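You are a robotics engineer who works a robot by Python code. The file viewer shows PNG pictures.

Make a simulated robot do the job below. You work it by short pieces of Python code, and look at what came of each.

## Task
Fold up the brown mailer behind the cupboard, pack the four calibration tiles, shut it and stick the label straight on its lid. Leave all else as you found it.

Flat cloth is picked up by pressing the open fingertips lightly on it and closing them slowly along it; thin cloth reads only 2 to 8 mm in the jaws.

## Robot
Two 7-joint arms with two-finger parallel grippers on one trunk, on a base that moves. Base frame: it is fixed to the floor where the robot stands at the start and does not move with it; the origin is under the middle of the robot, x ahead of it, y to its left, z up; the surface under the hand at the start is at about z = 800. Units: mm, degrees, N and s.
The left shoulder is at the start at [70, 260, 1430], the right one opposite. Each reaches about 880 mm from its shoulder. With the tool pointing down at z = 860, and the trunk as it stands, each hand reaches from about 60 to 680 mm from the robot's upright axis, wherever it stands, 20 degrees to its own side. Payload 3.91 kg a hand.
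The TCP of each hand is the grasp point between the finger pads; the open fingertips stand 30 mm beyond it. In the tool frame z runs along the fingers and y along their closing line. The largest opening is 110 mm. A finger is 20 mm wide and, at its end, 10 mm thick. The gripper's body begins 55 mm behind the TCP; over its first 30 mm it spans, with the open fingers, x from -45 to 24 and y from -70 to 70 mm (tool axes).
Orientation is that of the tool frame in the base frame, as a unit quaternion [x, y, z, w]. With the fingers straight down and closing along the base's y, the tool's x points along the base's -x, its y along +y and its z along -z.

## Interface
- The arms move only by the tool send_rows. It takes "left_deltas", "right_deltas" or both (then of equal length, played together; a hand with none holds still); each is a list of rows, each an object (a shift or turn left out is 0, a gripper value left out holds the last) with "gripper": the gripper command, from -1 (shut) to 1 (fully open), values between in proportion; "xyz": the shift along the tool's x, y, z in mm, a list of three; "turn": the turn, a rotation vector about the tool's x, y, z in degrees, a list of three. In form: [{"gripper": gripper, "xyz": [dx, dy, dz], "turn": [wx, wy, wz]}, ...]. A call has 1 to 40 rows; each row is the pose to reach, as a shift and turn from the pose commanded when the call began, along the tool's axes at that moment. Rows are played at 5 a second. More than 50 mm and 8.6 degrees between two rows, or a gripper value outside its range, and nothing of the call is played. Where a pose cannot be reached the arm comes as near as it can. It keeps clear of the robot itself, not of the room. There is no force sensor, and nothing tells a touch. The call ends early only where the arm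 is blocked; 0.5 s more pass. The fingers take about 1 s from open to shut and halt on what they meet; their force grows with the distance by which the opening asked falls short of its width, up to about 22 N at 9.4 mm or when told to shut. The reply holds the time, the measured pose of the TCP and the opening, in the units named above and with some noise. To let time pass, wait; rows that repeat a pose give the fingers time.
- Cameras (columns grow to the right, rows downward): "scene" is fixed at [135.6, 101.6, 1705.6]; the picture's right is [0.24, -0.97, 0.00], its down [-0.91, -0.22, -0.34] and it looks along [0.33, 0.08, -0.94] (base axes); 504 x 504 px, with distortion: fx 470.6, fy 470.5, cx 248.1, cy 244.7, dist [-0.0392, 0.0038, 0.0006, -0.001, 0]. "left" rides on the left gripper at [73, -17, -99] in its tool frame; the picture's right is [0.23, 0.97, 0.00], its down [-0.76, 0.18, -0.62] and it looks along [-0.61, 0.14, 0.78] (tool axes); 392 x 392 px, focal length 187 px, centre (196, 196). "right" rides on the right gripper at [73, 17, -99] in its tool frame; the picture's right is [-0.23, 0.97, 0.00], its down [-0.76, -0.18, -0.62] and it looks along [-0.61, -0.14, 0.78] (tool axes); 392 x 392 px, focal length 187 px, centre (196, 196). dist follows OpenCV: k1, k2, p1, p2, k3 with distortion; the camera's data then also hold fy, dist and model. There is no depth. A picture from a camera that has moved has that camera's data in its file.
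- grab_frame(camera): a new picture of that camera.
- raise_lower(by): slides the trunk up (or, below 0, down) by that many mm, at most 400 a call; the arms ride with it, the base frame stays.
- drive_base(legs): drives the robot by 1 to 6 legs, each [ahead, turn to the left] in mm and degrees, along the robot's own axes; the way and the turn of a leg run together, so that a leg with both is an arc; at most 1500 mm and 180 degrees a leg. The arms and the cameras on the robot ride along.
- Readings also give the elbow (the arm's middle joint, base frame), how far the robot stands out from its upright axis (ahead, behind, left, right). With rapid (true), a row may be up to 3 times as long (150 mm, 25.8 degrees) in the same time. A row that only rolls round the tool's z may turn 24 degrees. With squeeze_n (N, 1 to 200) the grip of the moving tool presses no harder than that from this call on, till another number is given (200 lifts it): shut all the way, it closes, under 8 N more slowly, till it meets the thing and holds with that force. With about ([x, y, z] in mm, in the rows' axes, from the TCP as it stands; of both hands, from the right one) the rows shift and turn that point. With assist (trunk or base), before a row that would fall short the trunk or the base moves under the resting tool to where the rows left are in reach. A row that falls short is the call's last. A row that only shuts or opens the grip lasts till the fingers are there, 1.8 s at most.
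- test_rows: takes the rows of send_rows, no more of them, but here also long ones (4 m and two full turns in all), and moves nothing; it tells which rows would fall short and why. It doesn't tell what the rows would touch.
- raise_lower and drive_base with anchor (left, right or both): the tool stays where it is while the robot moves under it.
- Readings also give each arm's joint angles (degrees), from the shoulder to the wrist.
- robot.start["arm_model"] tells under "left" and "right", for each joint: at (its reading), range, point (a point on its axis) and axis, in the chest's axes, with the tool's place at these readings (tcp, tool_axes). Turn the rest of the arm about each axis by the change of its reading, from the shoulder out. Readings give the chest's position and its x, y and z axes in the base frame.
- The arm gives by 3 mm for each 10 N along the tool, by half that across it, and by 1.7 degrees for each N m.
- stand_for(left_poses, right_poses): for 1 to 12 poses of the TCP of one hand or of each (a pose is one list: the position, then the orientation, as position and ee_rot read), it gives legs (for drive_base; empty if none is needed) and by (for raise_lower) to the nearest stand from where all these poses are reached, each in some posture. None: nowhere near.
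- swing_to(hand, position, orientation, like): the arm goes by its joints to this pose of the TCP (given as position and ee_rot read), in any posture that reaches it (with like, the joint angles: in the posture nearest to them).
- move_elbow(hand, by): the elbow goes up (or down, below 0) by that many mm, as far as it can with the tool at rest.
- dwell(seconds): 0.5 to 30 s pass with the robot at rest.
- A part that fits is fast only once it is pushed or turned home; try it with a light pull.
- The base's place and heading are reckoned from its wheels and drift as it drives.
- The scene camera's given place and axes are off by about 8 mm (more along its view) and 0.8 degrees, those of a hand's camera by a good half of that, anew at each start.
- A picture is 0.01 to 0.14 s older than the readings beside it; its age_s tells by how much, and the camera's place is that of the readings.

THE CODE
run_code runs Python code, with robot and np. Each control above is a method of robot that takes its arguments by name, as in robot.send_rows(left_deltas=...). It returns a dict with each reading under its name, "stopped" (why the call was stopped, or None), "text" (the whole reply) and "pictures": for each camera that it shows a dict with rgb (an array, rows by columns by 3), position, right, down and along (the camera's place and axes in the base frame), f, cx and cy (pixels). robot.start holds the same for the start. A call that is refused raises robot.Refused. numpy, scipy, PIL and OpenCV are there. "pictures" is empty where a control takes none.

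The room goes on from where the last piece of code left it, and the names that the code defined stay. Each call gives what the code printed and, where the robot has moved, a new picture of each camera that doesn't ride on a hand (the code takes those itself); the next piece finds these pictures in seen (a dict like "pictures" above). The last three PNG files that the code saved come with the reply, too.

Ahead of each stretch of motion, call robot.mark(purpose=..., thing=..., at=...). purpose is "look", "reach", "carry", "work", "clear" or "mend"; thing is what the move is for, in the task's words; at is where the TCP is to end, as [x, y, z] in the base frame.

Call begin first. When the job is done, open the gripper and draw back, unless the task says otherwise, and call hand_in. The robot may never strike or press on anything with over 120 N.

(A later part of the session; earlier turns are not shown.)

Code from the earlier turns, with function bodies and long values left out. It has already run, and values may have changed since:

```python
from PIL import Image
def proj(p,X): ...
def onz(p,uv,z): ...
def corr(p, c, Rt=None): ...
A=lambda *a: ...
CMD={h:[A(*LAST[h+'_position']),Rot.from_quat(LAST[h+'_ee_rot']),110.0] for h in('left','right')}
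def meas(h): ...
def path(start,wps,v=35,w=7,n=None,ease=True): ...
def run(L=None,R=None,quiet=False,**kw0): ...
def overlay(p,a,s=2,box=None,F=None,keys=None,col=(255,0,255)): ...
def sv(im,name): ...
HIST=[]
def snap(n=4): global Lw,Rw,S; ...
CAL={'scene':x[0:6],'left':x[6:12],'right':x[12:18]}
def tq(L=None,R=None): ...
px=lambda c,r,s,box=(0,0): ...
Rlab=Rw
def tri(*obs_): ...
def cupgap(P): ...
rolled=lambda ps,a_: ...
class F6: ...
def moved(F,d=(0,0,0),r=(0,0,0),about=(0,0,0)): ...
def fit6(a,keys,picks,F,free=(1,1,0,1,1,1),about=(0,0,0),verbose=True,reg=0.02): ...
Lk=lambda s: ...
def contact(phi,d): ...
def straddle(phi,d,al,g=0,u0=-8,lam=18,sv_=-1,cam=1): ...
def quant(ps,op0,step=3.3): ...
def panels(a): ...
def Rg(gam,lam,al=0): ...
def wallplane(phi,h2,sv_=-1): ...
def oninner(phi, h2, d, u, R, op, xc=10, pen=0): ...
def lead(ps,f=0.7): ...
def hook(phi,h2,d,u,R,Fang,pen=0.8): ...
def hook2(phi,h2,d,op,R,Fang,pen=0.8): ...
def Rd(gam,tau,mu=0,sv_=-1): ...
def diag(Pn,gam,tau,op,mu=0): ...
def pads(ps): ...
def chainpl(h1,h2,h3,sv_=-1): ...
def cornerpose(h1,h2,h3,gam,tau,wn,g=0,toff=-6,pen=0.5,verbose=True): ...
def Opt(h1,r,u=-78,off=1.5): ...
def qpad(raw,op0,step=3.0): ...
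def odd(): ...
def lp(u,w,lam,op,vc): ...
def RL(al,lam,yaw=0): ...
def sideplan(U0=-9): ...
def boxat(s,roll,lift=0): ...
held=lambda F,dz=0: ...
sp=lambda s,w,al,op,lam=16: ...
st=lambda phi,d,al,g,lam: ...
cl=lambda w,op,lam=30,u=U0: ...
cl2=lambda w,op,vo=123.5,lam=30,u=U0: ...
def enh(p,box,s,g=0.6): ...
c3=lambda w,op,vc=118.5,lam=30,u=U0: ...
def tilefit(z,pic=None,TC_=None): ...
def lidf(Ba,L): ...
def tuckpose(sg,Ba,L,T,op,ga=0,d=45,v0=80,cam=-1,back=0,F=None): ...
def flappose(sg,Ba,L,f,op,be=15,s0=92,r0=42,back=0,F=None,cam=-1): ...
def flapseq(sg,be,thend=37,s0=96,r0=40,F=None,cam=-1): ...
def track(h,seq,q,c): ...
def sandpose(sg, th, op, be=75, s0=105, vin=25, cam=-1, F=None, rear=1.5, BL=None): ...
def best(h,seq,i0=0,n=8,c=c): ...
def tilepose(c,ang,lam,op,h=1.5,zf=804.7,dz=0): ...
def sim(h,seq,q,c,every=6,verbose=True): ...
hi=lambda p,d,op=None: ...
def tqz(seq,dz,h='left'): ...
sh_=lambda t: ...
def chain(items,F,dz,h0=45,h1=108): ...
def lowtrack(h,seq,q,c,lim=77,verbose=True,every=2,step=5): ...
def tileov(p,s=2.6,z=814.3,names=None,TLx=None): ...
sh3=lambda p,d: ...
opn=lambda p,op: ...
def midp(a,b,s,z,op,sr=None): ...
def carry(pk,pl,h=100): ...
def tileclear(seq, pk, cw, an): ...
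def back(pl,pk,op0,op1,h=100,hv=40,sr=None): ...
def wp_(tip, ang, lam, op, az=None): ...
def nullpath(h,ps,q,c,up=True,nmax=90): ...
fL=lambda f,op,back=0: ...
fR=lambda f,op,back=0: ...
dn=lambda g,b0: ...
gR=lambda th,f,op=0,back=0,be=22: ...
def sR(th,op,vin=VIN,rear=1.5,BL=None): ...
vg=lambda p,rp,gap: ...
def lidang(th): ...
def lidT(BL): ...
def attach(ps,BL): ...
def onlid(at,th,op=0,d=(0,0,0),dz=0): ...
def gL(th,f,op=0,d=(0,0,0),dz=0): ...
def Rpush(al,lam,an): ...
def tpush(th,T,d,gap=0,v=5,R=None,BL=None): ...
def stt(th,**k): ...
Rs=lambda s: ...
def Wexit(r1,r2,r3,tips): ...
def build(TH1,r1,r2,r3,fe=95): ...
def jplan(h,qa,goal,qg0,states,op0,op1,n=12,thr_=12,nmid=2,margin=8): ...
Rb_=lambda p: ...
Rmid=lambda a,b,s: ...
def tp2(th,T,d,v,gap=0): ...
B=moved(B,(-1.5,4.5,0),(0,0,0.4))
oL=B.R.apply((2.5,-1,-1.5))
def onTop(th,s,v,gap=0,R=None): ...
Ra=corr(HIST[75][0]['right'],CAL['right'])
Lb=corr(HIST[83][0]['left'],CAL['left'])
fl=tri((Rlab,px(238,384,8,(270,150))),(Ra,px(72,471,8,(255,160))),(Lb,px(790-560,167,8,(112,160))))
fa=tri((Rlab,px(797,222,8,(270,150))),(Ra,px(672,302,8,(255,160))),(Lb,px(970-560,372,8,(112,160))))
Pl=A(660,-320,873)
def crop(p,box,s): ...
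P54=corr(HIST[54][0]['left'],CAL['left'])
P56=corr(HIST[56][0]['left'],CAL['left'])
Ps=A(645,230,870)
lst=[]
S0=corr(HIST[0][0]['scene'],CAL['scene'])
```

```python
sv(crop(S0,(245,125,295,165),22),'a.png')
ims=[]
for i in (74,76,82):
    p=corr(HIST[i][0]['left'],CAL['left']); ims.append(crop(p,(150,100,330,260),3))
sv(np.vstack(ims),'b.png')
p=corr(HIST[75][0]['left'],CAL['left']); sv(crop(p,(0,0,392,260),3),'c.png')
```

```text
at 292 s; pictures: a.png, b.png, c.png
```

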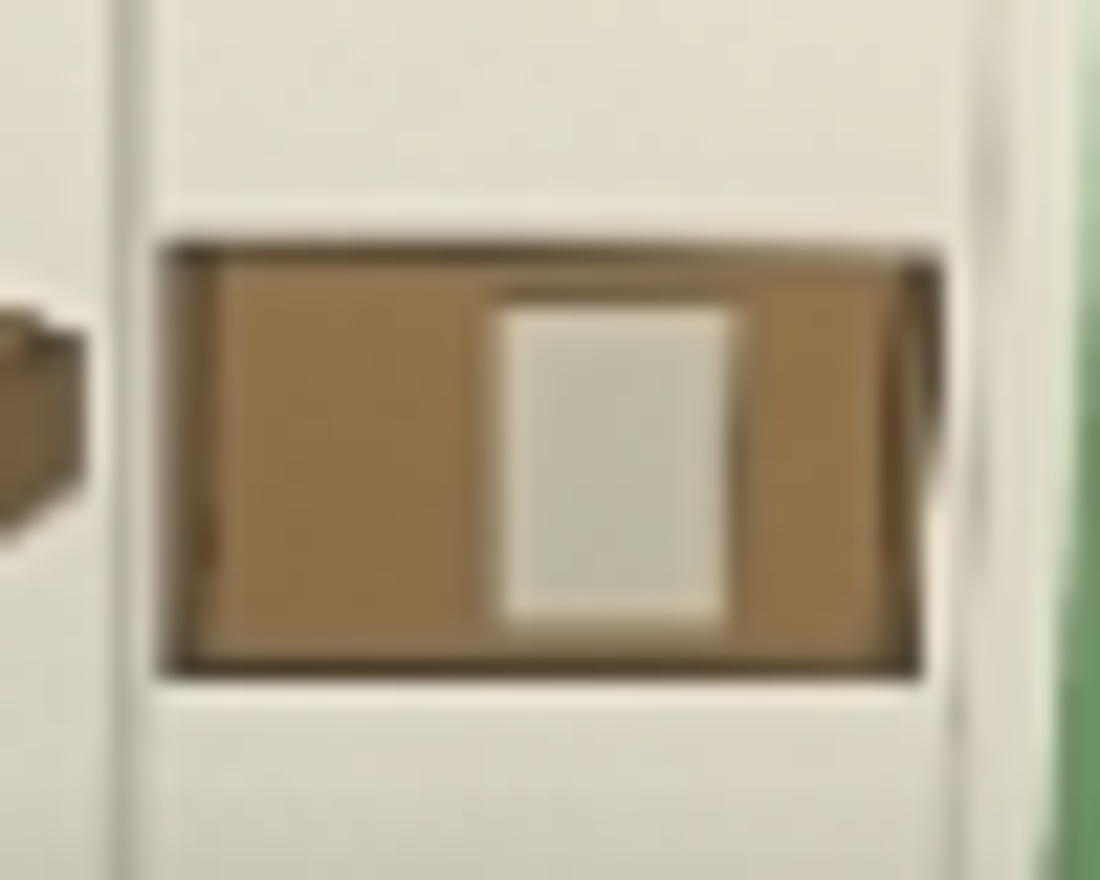

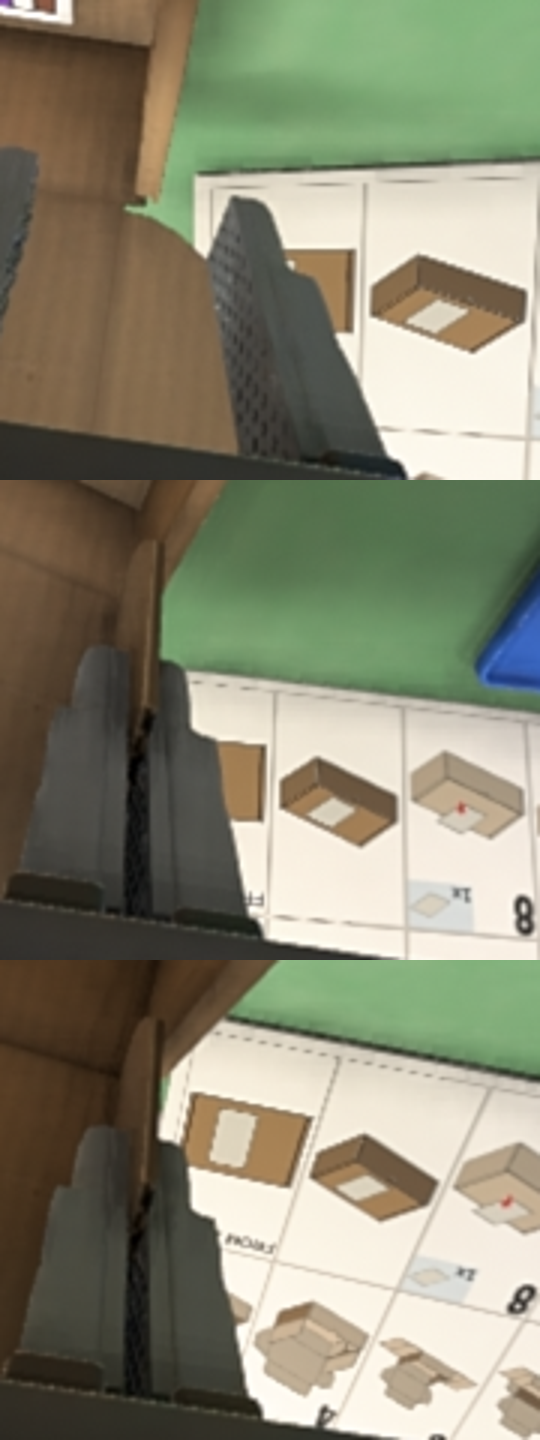

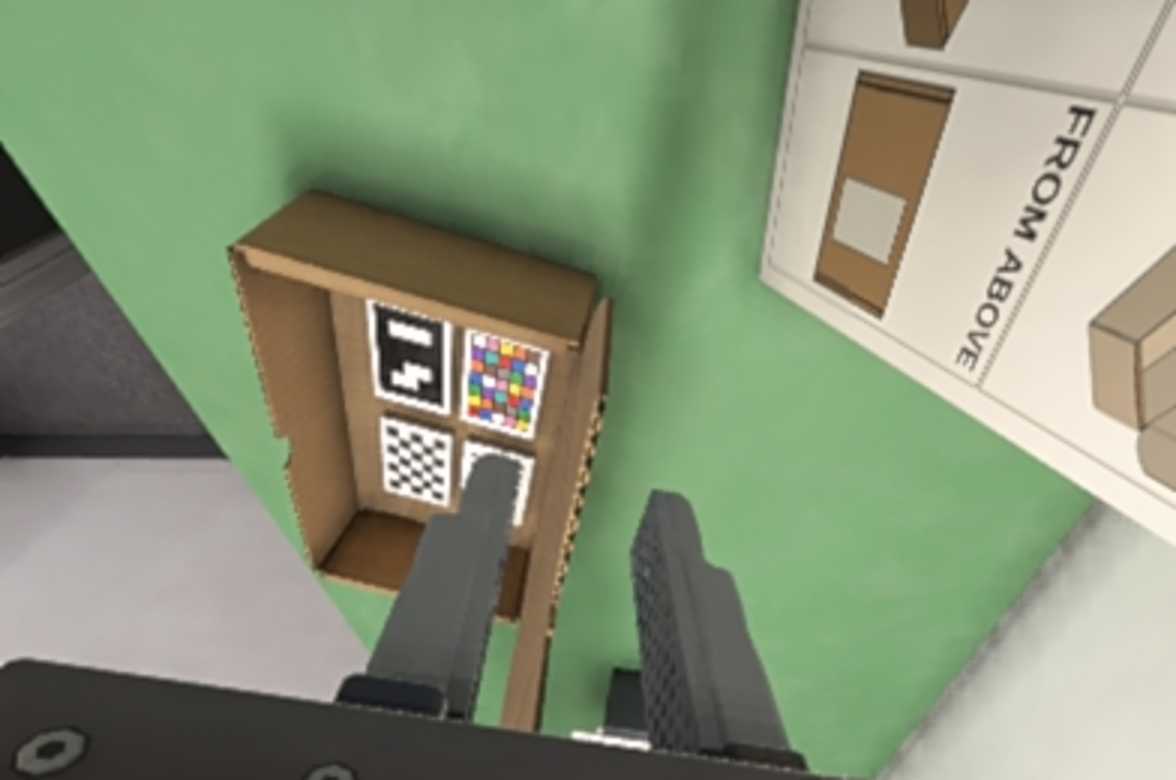

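```python
import cv2
p=corr(HIST[75][0]['left'],CAL['left'])
im=crop(p,(262,15,332,115),10); sv(im,'a.png')
# box corners in 3x crop: far-left(954,90), near-left(861,70), near-right(814,281), far-right(881,318)
src=np.float32([px(954,90,3),px(881,318,3),px(814,281,3),px(861,70,3)])
dst=np.float32([[0,0],[245,0],[245,156],[0,156]])*4+60
Hh=cv2.getPerspectiveTransform(src,dst)
o=cv2.warpPerspective(p['rgb'],Hh,(245*4+120,156*4+120),flags=cv2.INTER_CUBIC)
for x in range(0,246,20): cv2.line(o,(60+4*x,40),(60+4*x,55),(255,0,0),1)
sv(o,'b.png')
```

```text
at 292 s; pictures: a.png, b.png
```

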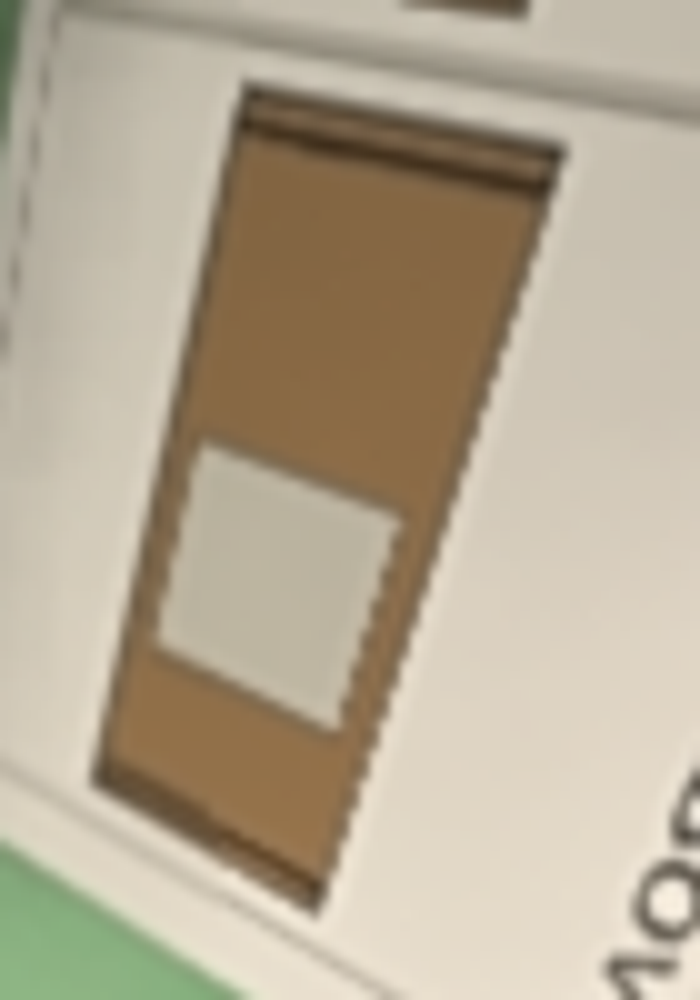

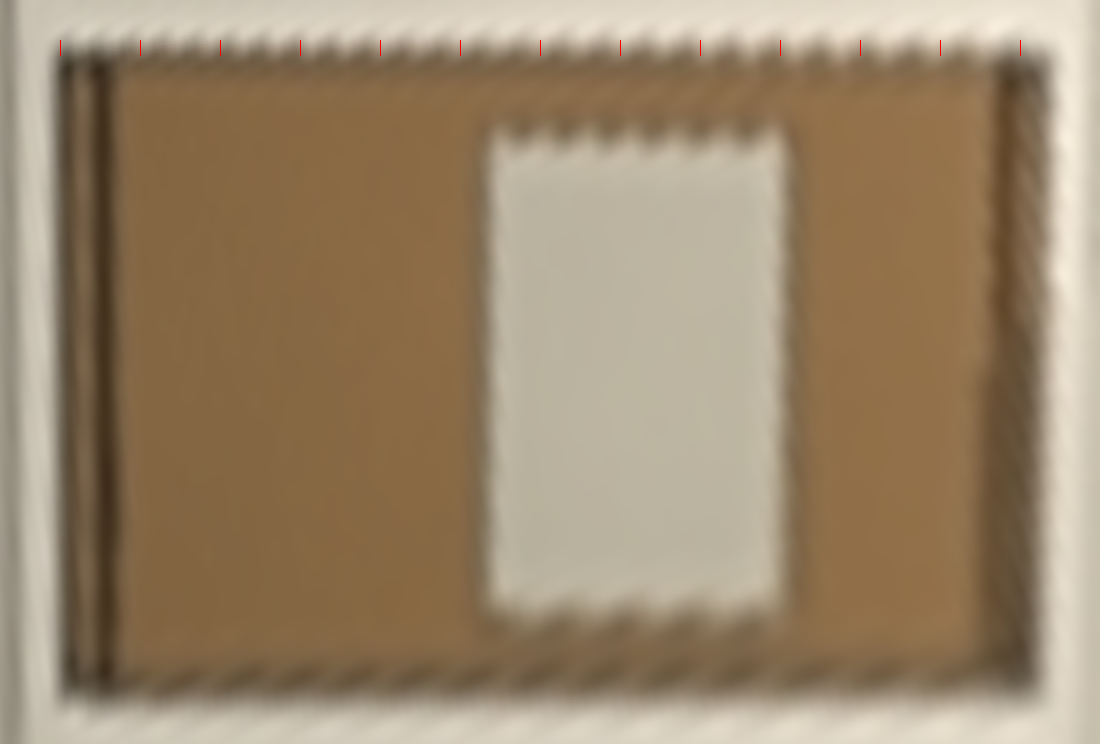

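```python
dn_=[onTop(t,136,-10) for t in (16,10,5,1)]
Lp=path(CMD['left'],dn_,v=8)
print(len(Lp),tq(Lp,None), np.round(dn_[-1][0],1))
robot.mark(purpose='work',thing='mailer lid',at=[float(x) for x in dn_[-1][0]])
run(Lp,None)
print('err',np.round(meas('left')[0]-CMD['left'][0]+oL,1))
snap(3)
sv(crop(S,(240,180,440,330),5),'s.png')
sv(crop(Lw,(0,0,392,260),2.5),'l.png')
sv(crop(Rw,(60,0,392,260),3),'r.png')
```

```text
9 OK [422.7  21.3 913. ]
left pos [419.5  23.  913.8] err(box) [-3.35  1.27  0.79] roterr [-0.11  0.27  0.04] open 0.0 q [68.1, 13.6, -115.7, 96.8, -39.0, -27.4, 126.5]
right pos [ 413.8 -125.4  927.5] err(box) [-0.28  1.6   1.99] roterr [ 0.18 -0.27 -0.11] open 15.5 q [26.3, 41.9, -89.0, 86.5, 18.4, 26.3, -31.3]
t 294.6 chest [0.3, -0.2, 1424.4] base [0.4, 0.5, -0.1]
err [-0.8  0.4 -0.7]
at 295 s; pictures: scene, s.png, l.png, r.png
```

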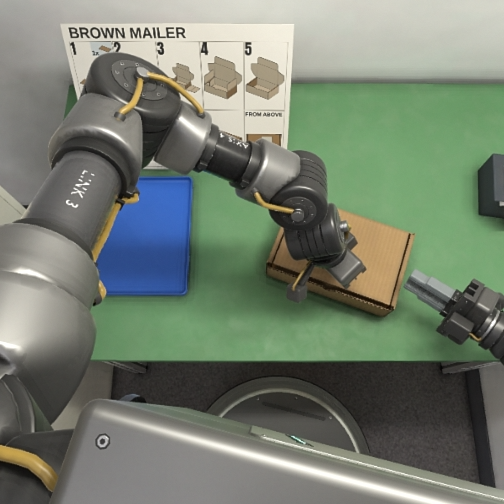

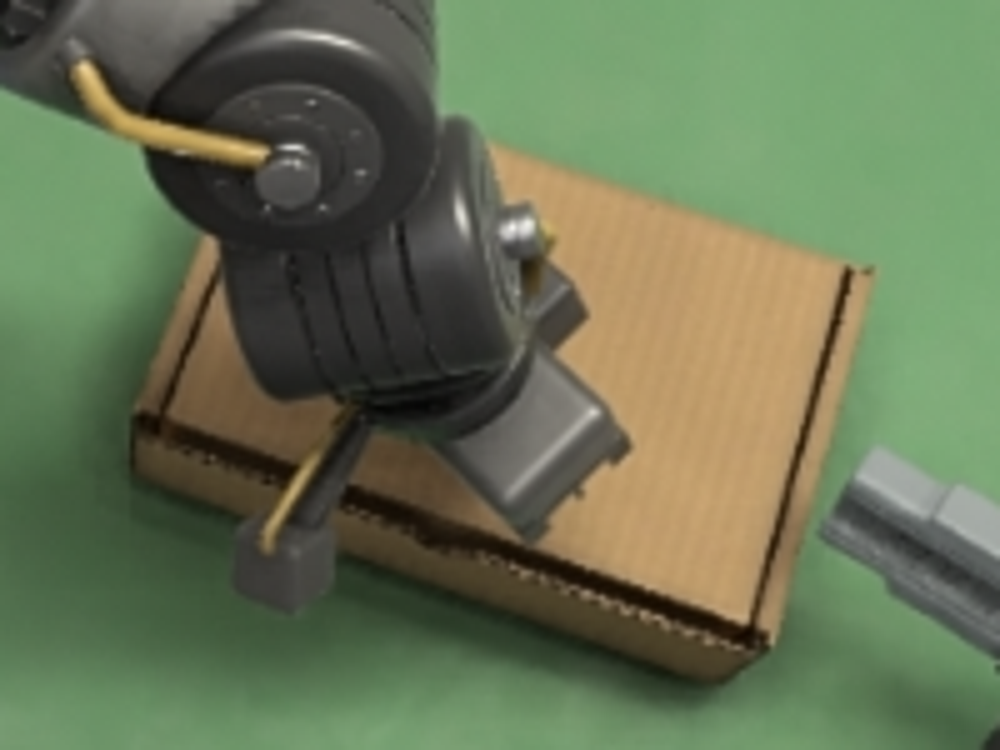

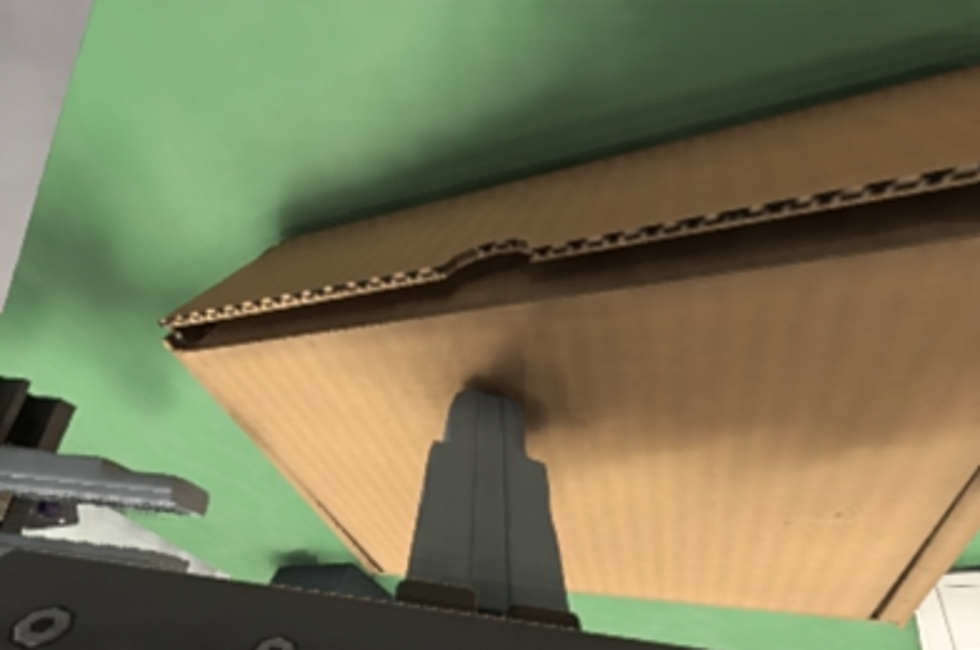

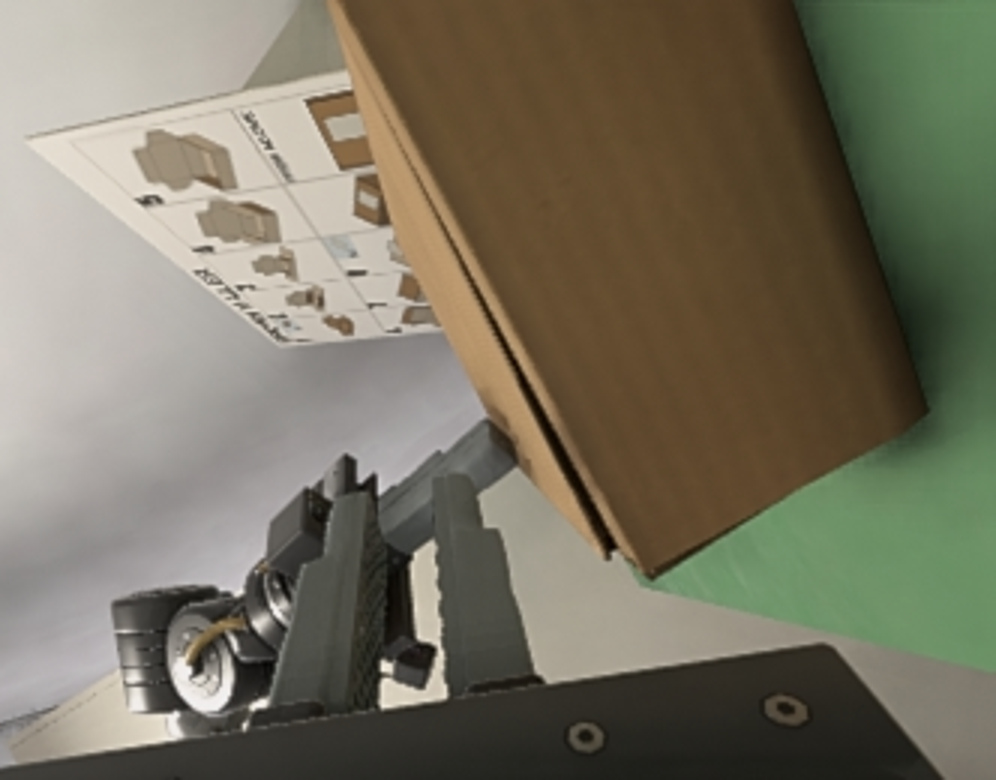

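```python
dn2=[onTop(t,136,-10) for t in (-1,-2.5)]
Lp=[dn2[0],dn2[1],dn2[1],dn2[1]]
print(tq(Lp,None), np.round(dn2[-1][0],1))
robot.mark(purpose='work',thing='mailer lid',at=[float(x) for x in dn2[-1][0]])
run(Lp,None)
print('err',np.round(meas('left')[0]-CMD['left'][0]+oL,1))
snap(3)
sv(crop(S,(240,180,440,330),5),'s.png')
sv(crop(Lw,(0,0,392,260),2.5),'l.png')
sv(crop(Rw,(60,0,392,260),3),'r.png')
```

```text
OK [422.7  21.3 904.7]
left pos [420.4  23.8 906.1] err(box) [-2.57  2.17  1.4 ] roterr [-0.02  0.14  0.07] open 0.0 q [67.9, 13.0, -117.2, 95.6, -37.3, -27.0, 126.1]
right pos [ 413.7 -125.2  927.5] err(box) [-0.41  1.79  1.99] roterr [ 0.18 -0.27 -0.11] open 15.5 q [26.3, 42.0, -89.0, 86.6, 18.4, 26.2, -31.3]
t 295.4 chest [0.3, 0.3, 1424.0] base [0.4, 0.5, -0.1]
err [ 0.1  1.2 -0.1]
at 295 s; pictures: scene, s.png, l.png, r.png
```

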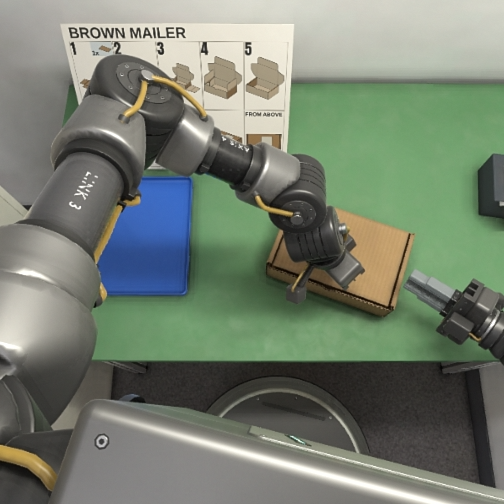

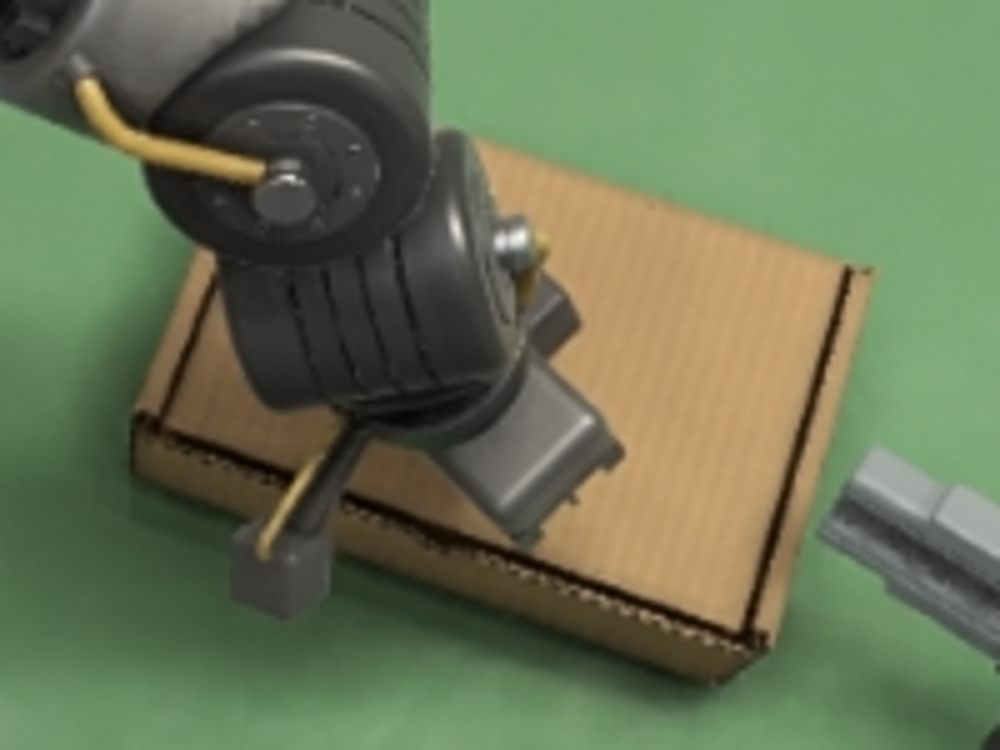

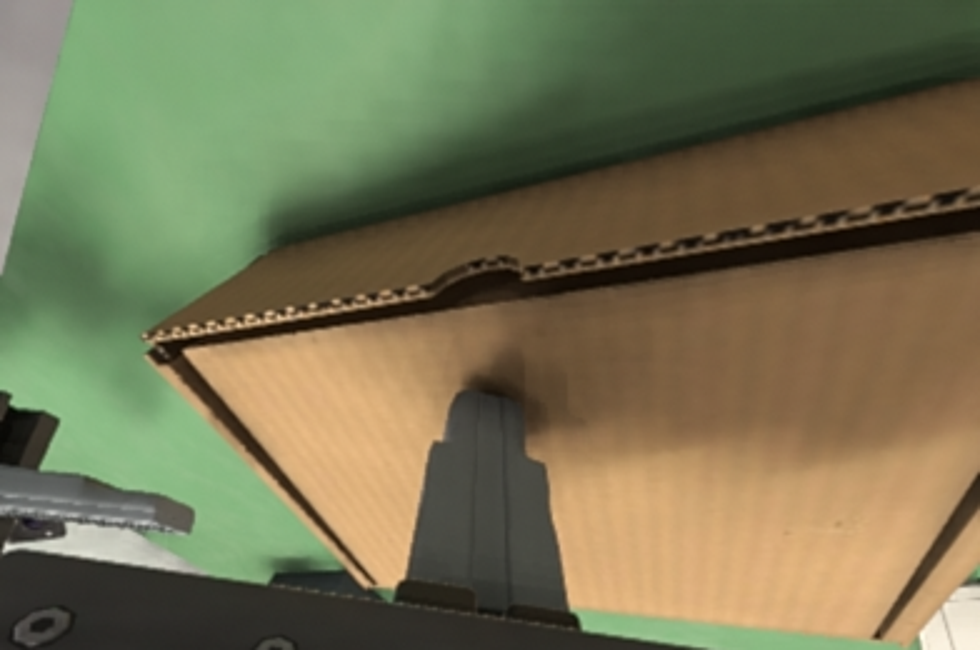

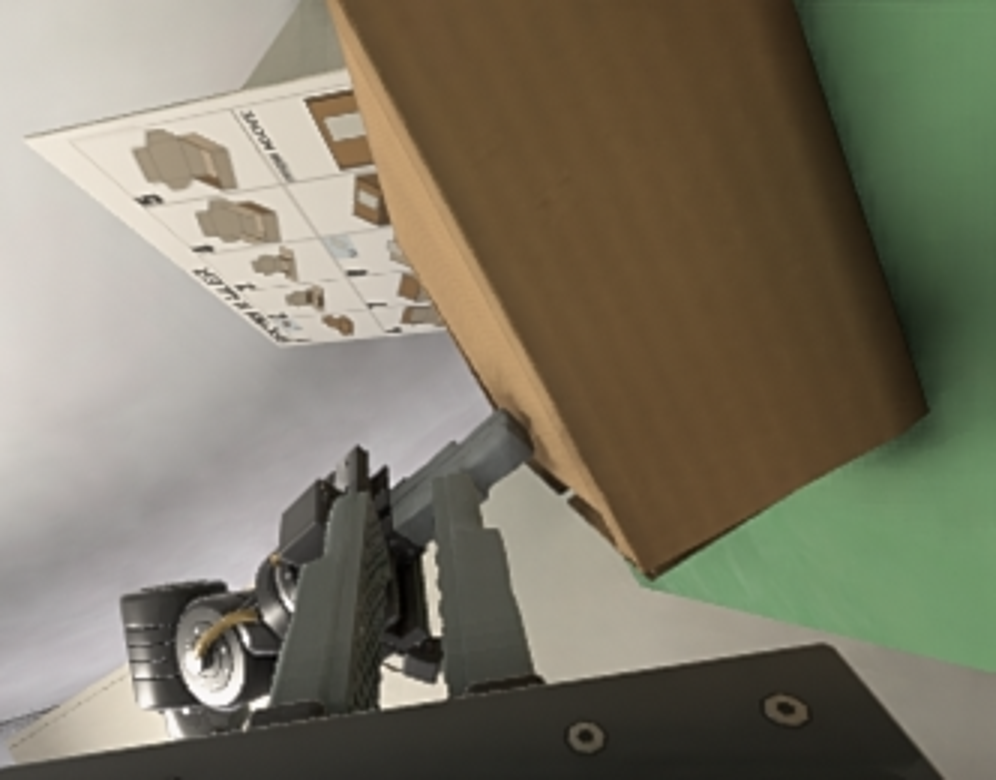

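```python
up1=onTop(-2.5,136,-10,gap=16)
Lp=path(CMD['left'],[up1],v=5)
print(len(Lp),tq(Lp,None))
robot.mark(purpose='clear',thing='mailer lid',at=[float(x) for x in up1[0]])
run(Lp,None)
snap(3)
sv(crop(S,(240,180,440,330),5),'s.png')
sv(crop(Lw,(0,0,392,260),2.5),'l.png')
sv(crop(Rw,(60,0,392,260),3),'r.png')
```

```text
4 OK
left pos [420.6  22.  923.2] err(box) [-1.45  0.41  2.51] roterr [-0.11  0.27  0.04] open 0.0 q [69.3, 13.5, -116.2, 98.3, -39.6, -27.5, 128.3]
right pos [ 413.7 -125.3  927.3] err(box) [-0.39  1.69  1.79] roterr [ 0.18 -0.27 -0.11] open 15.5 q [26.3, 42.0, -89.0, 86.6, 18.4, 26.2, -31.3]
t 296.6 chest [0.5, -0.0, 1423.9] base [0.4, 0.5, -0.1]
at 297 s; pictures: scene, s.png, l.png, r.png
```

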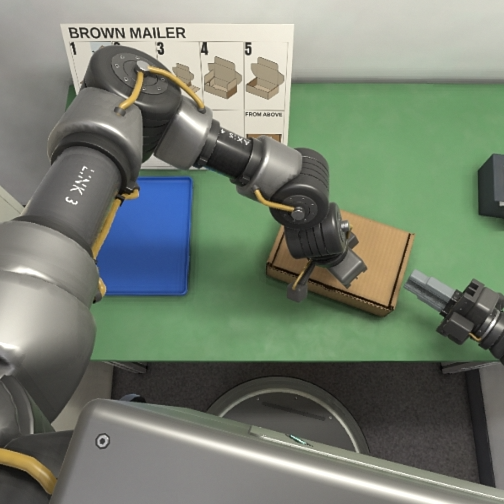

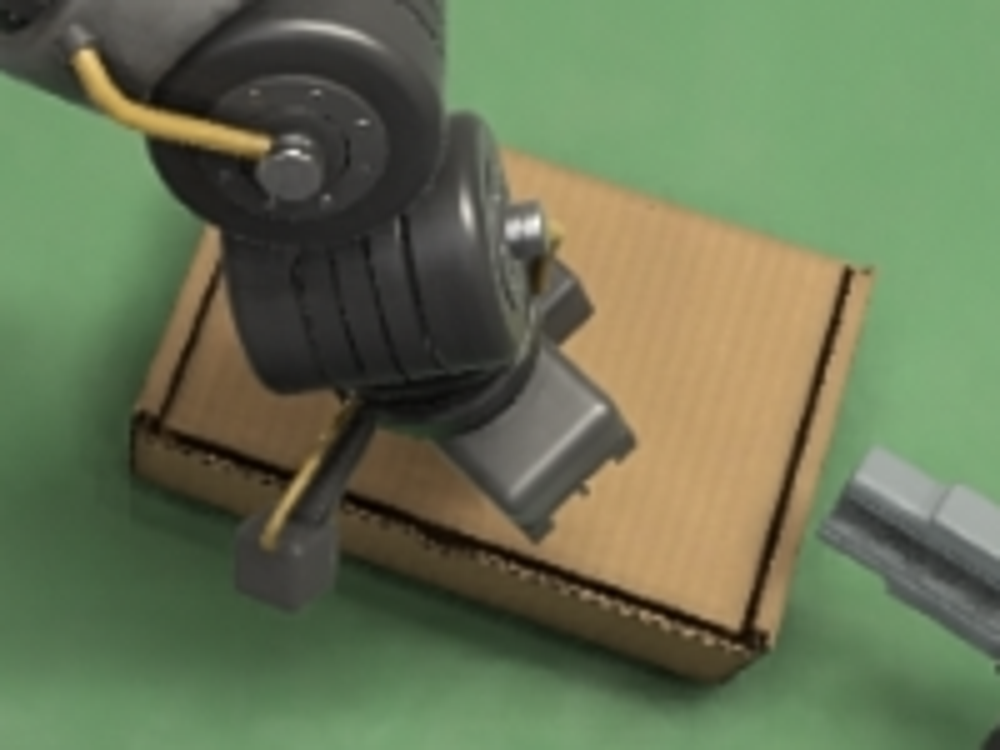

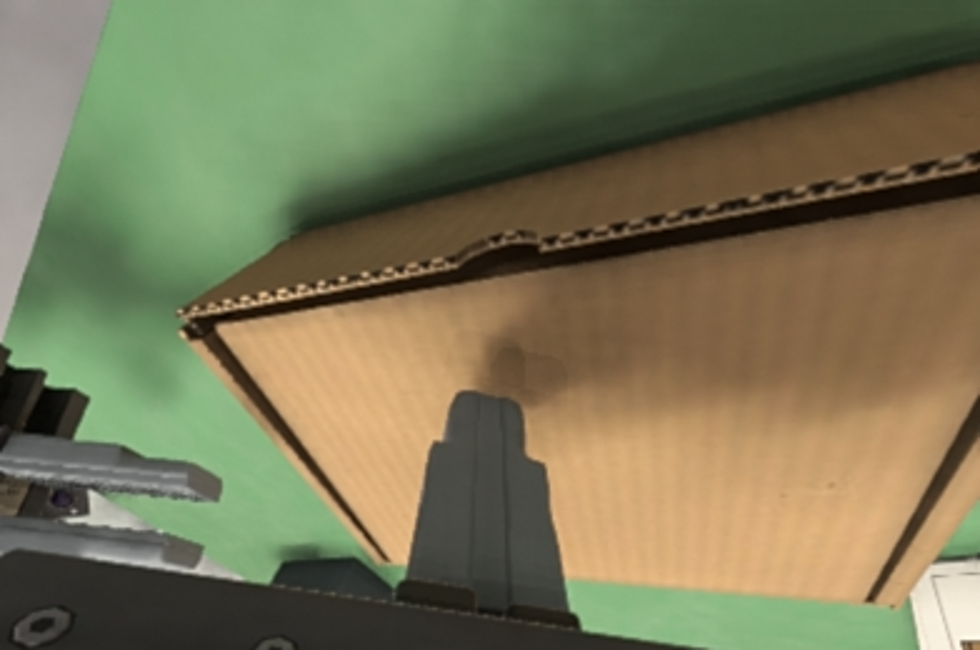

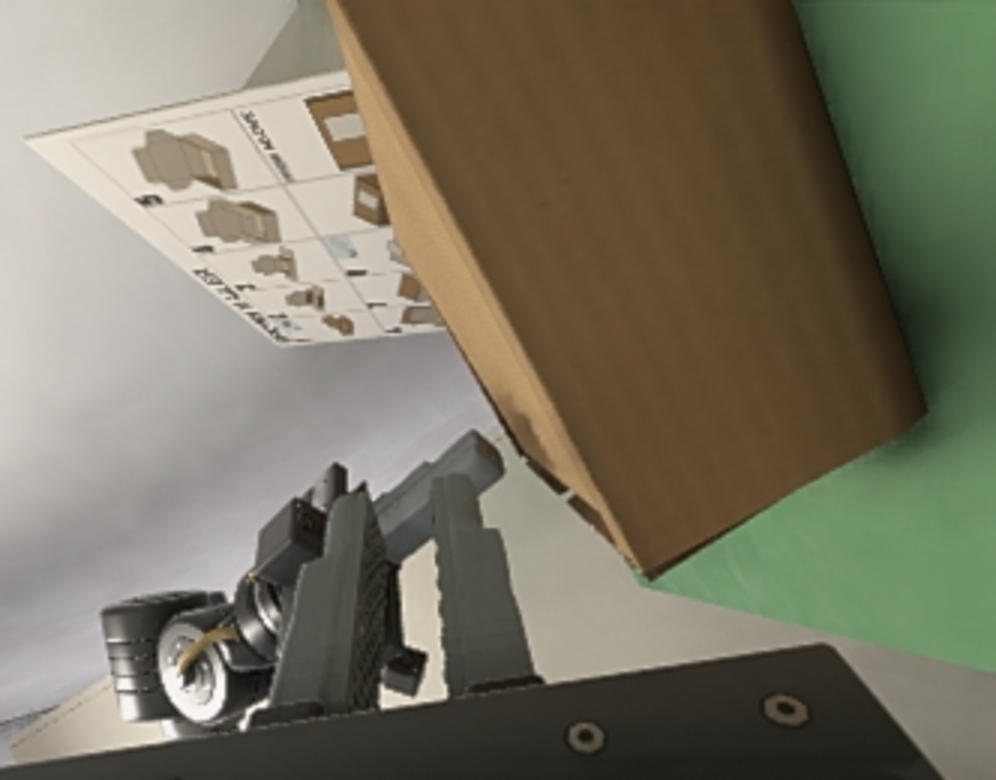

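```python
st0=stt(-2); print(st0)
P=panels(st0)
for k,v in P.items(): print(k,np.round(v,1).tolist())
```

```text
{'F': 86, 'Fr': 90, 'B': 90.3, 'Lr': 172, 'L': 91.7, 'Br': 90, 'Fl': 91, 'Bl': 91, 'Or': 90, 'Ir': 180, 'Sr': 90, 'Ol': 90, 'Il': 180, 'Sl': 90, 'Ll': 90, 'T': 3}
base [[-76.5, -121.0, -1.3], [76.5, -121.0, -1.3], [76.5, 121.0, -1.3], [-76.5, 121.0, -1.3]]
F [[-76.5, -117.5, -1.3], [-81.8, -117.5, 74.0], [-81.8, 117.5, 74.0], [-76.5, 117.5, -1.3]]
Fl [[-76.7, 117.5, 2.2], [-81.6, 117.5, 72.0], [-34.0, 116.7, 71.8], [-8.2, 116.2, 61.1], [-4.6, 116.2, 10.2], [-7.4, 116.3, 7.0]]
Fr [[-76.7, -117.5, 2.2], [-81.6, -117.5, 72.0], [-34.0, -117.5, 71.8], [-8.2, -117.5, 61.1], [-4.6, -117.5, 10.2], [-7.4, -117.5, 7.0]]
B [[76.5, -117.5, -1.3], [76.1, -117.5, 74.2], [76.1, 117.5, 74.2], [76.5, 117.5, -1.3]]
Bl [[76.5, 117.5, 2.2], [76.1, 117.5, 72.2], [28.6, 116.7, 68.5], [3.7, 116.2, 55.8], [4.0, 116.2, 4.8], [7.0, 116.3, 1.8]]
Br [[76.5, -117.5, 2.2], [76.1, -117.5, 72.2], [28.6, -117.5, 68.5], [3.7, -117.5, 55.8], [4.0, -117.5, 4.8], [7.0, -117.5, 1.8]]
L [[76.1, -110.0, 74.2], [-73.3, -110.0, 69.0], [-73.3, 110.0, 69.0], [76.1, 110.0, 74.2]]
T [[-73.3, -105.0, 69.0], [-126.6, -105.0, 64.3], [-138.6, -99.0, 63.3], [-143.5, -87.0, 62.8], [-143.5, 87.0, 62.8], [-138.6, 99.0, 63.3], [-126.6, 105.0, 64.3], [-73.3, 105.0, 69.0]]
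Ll [[75.1, 110.0, 74.2], [72.6, 110.0, 59.1], [65.4, 110.0, 46.3], [52.5, 110.0, 33.4], [38.5, 110.0, 22.6], [30.1, 110.0, 16.6], [12.4, 110.0, 5.9], [-41.5, 110.0, 4.1], [-66.8, 110.0, 69.2]]
Ol [[-78.0, 121.0, -1.3], [78.0, 121.0, -1.3], [78.0, 121.0, 73.7], [-78.0, 121.0, 73.7]]
Il [[-74.0, 114.5, 73.7], [74.0, 114.5, 73.7], [71.5, 114.5, 0.7], [-71.5, 114.5, 0.7]]
Lr [[75.1, -110.0, 74.2], [72.2, -95.1, 72.0], [64.5, -82.8, 70.0], [51.3, -70.4, 67.8], [37.0, -60.2, 65.8], [28.4, -54.5, 64.7], [10.5, -44.6, 62.7], [-43.5, -44.6, 60.8], [-66.8, -110.0, 69.2]]
Or [[-78.0, -121.0, -1.3], [78.0, -121.0, -1.3], [78.0, -121.0, 73.7], [-78.0, -121.0, 73.7]]
Ir [[-74.0, -114.5, 73.7], [74.0, -114.5, 73.7], [71.5, -114.5, 0.7], [-71.5, -114.5, 0.7]]
at 297 s; pictures: none, as the robot has not moved
```

```python
st0=stt(-2,F=90,Lr=90,T=90)
ks=['L','Ol','Or','F','B']
sv(overlay(S,st0,6,(255,200,425,325),keys=ks),'s.png')
sv(overlay(Lw,st0,3,(0,0,392,260),keys=ks),'l.png')
sv(overlay(Rw,st0,4,(150,0,392,230),keys=ks),'r.png')
```

```text
at 297 s; pictures: s.png, l.png, r.png
```

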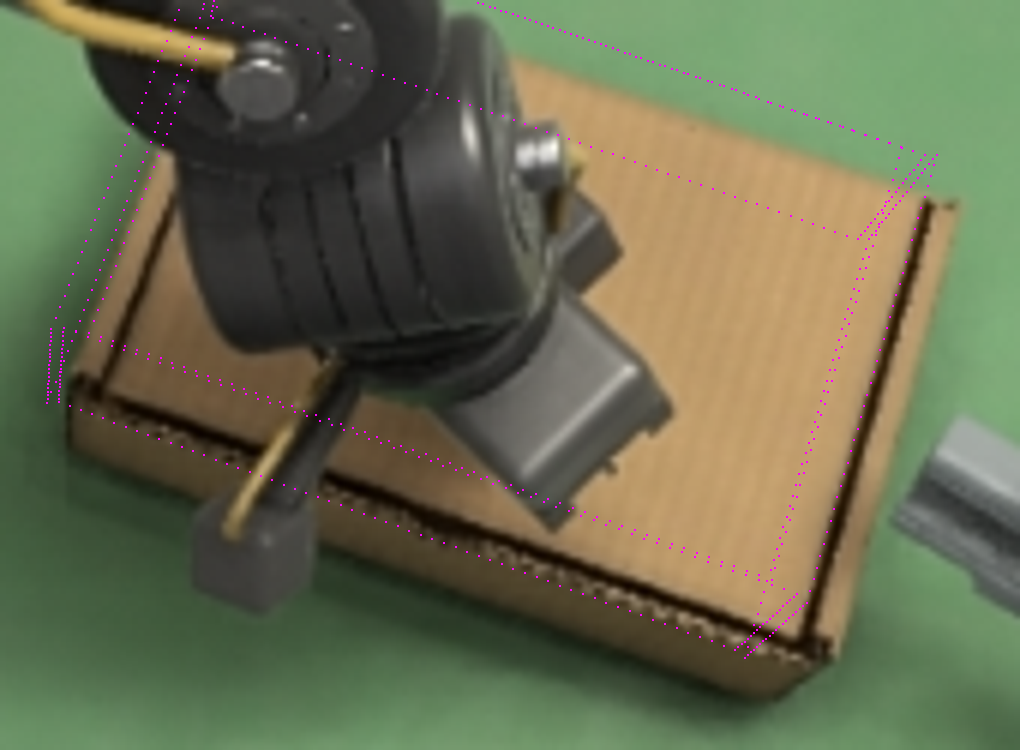

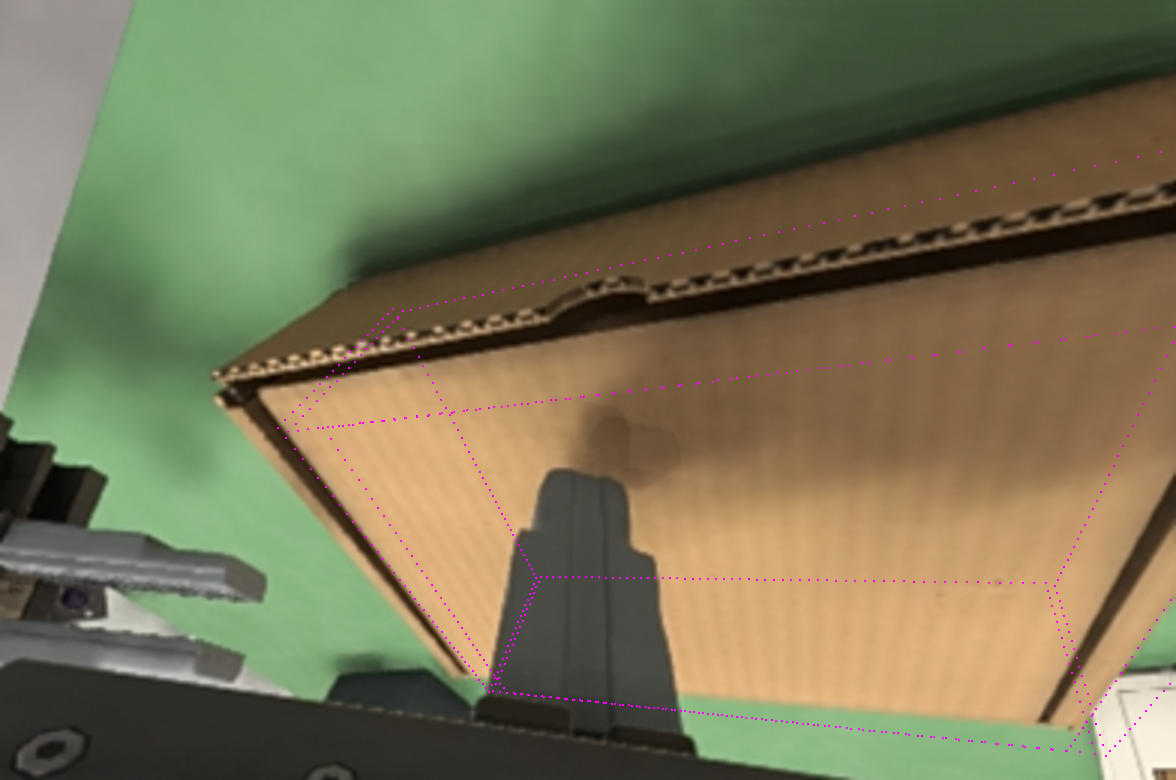

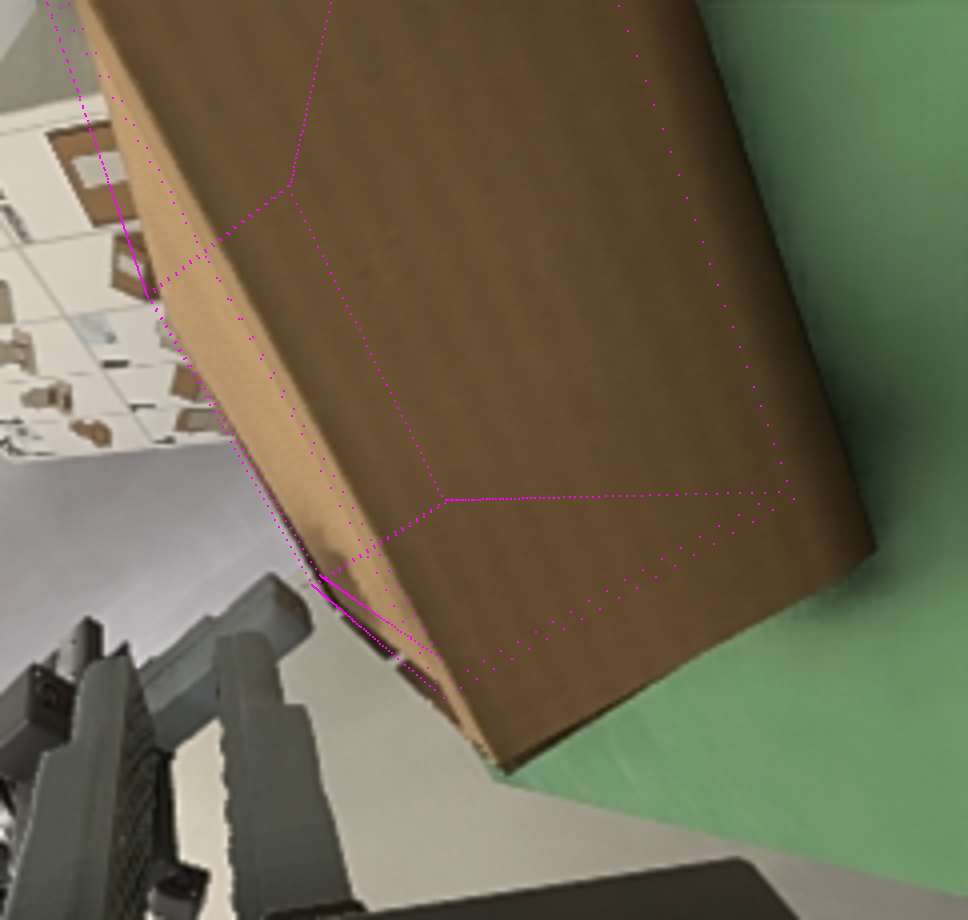

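```python
so_=(255,200); ro_=(150,0)
pk=[(S,px(961,204,6,so_),None,A(78,-122.5,75)),(S,px(772,702,6,so_),None,A(-78,-122.5,-2.8)),(S,px(68,447,6,so_),None,A(-78,122.5,-2.8)),
    (S,px(800,628,6,so_),'L',1),(S,px(112,395,6,so_),'L',2),(S,px(920,200,6,so_),'L',0),
    (Lw,px(260,391,3),'L',1),(Lw,px(470,675,3),'L',0),(Lw,px(1038,720,3),'L',3),(Lw,px(1170,237,3),'L',(1,2)),(Lw,px(1170,475,3),'L',(2,3)),
    (Lw,px(352,283,3),None,A(-78,-120,-2.8)),
    (Rw,px(877,545,4,ro_),None,A(-78,-122.5,-2.8)),(Rw,px(503,765,4,ro_),None,A(-78,-122.5,75))]
st1,B1=fit6(st0,['L'],pk,B,free=(1,1,0,0,0,1))
print(B1.w(A(0,0,0)),np.degrees(B1.R.as_rotvec()))
sv(overlay(S,st1,6,(255,200,425,325),F=B1,keys=ks),'s.png')
sv(overlay(Lw,st1,3,(0,0,392,260),F=B1,keys=ks),'l.png')
sv(overlay(Rw,st1,4,(150,0,392,230),F=B1,keys=ks),'r.png')
```

```text
{'L': 92.0} d [-13.95 -12.75   0.     0.     0.     0.65] res [ 1.1 -0.5  0.7  1.3 -0.6  1.6  0.3  0.9  0.1 -0.6  1.1 -0.9  0.7  0.7  2.1  0.8 -0.4  1.9 -0.1 -0.  -0.5 -1.1  0.9  1.9 -3.   0.8]
[467.27  17.68 803.5 ] [ 0.    0.   -6.46]
at 297 s; pictures: s.png, l.png, r.png
```

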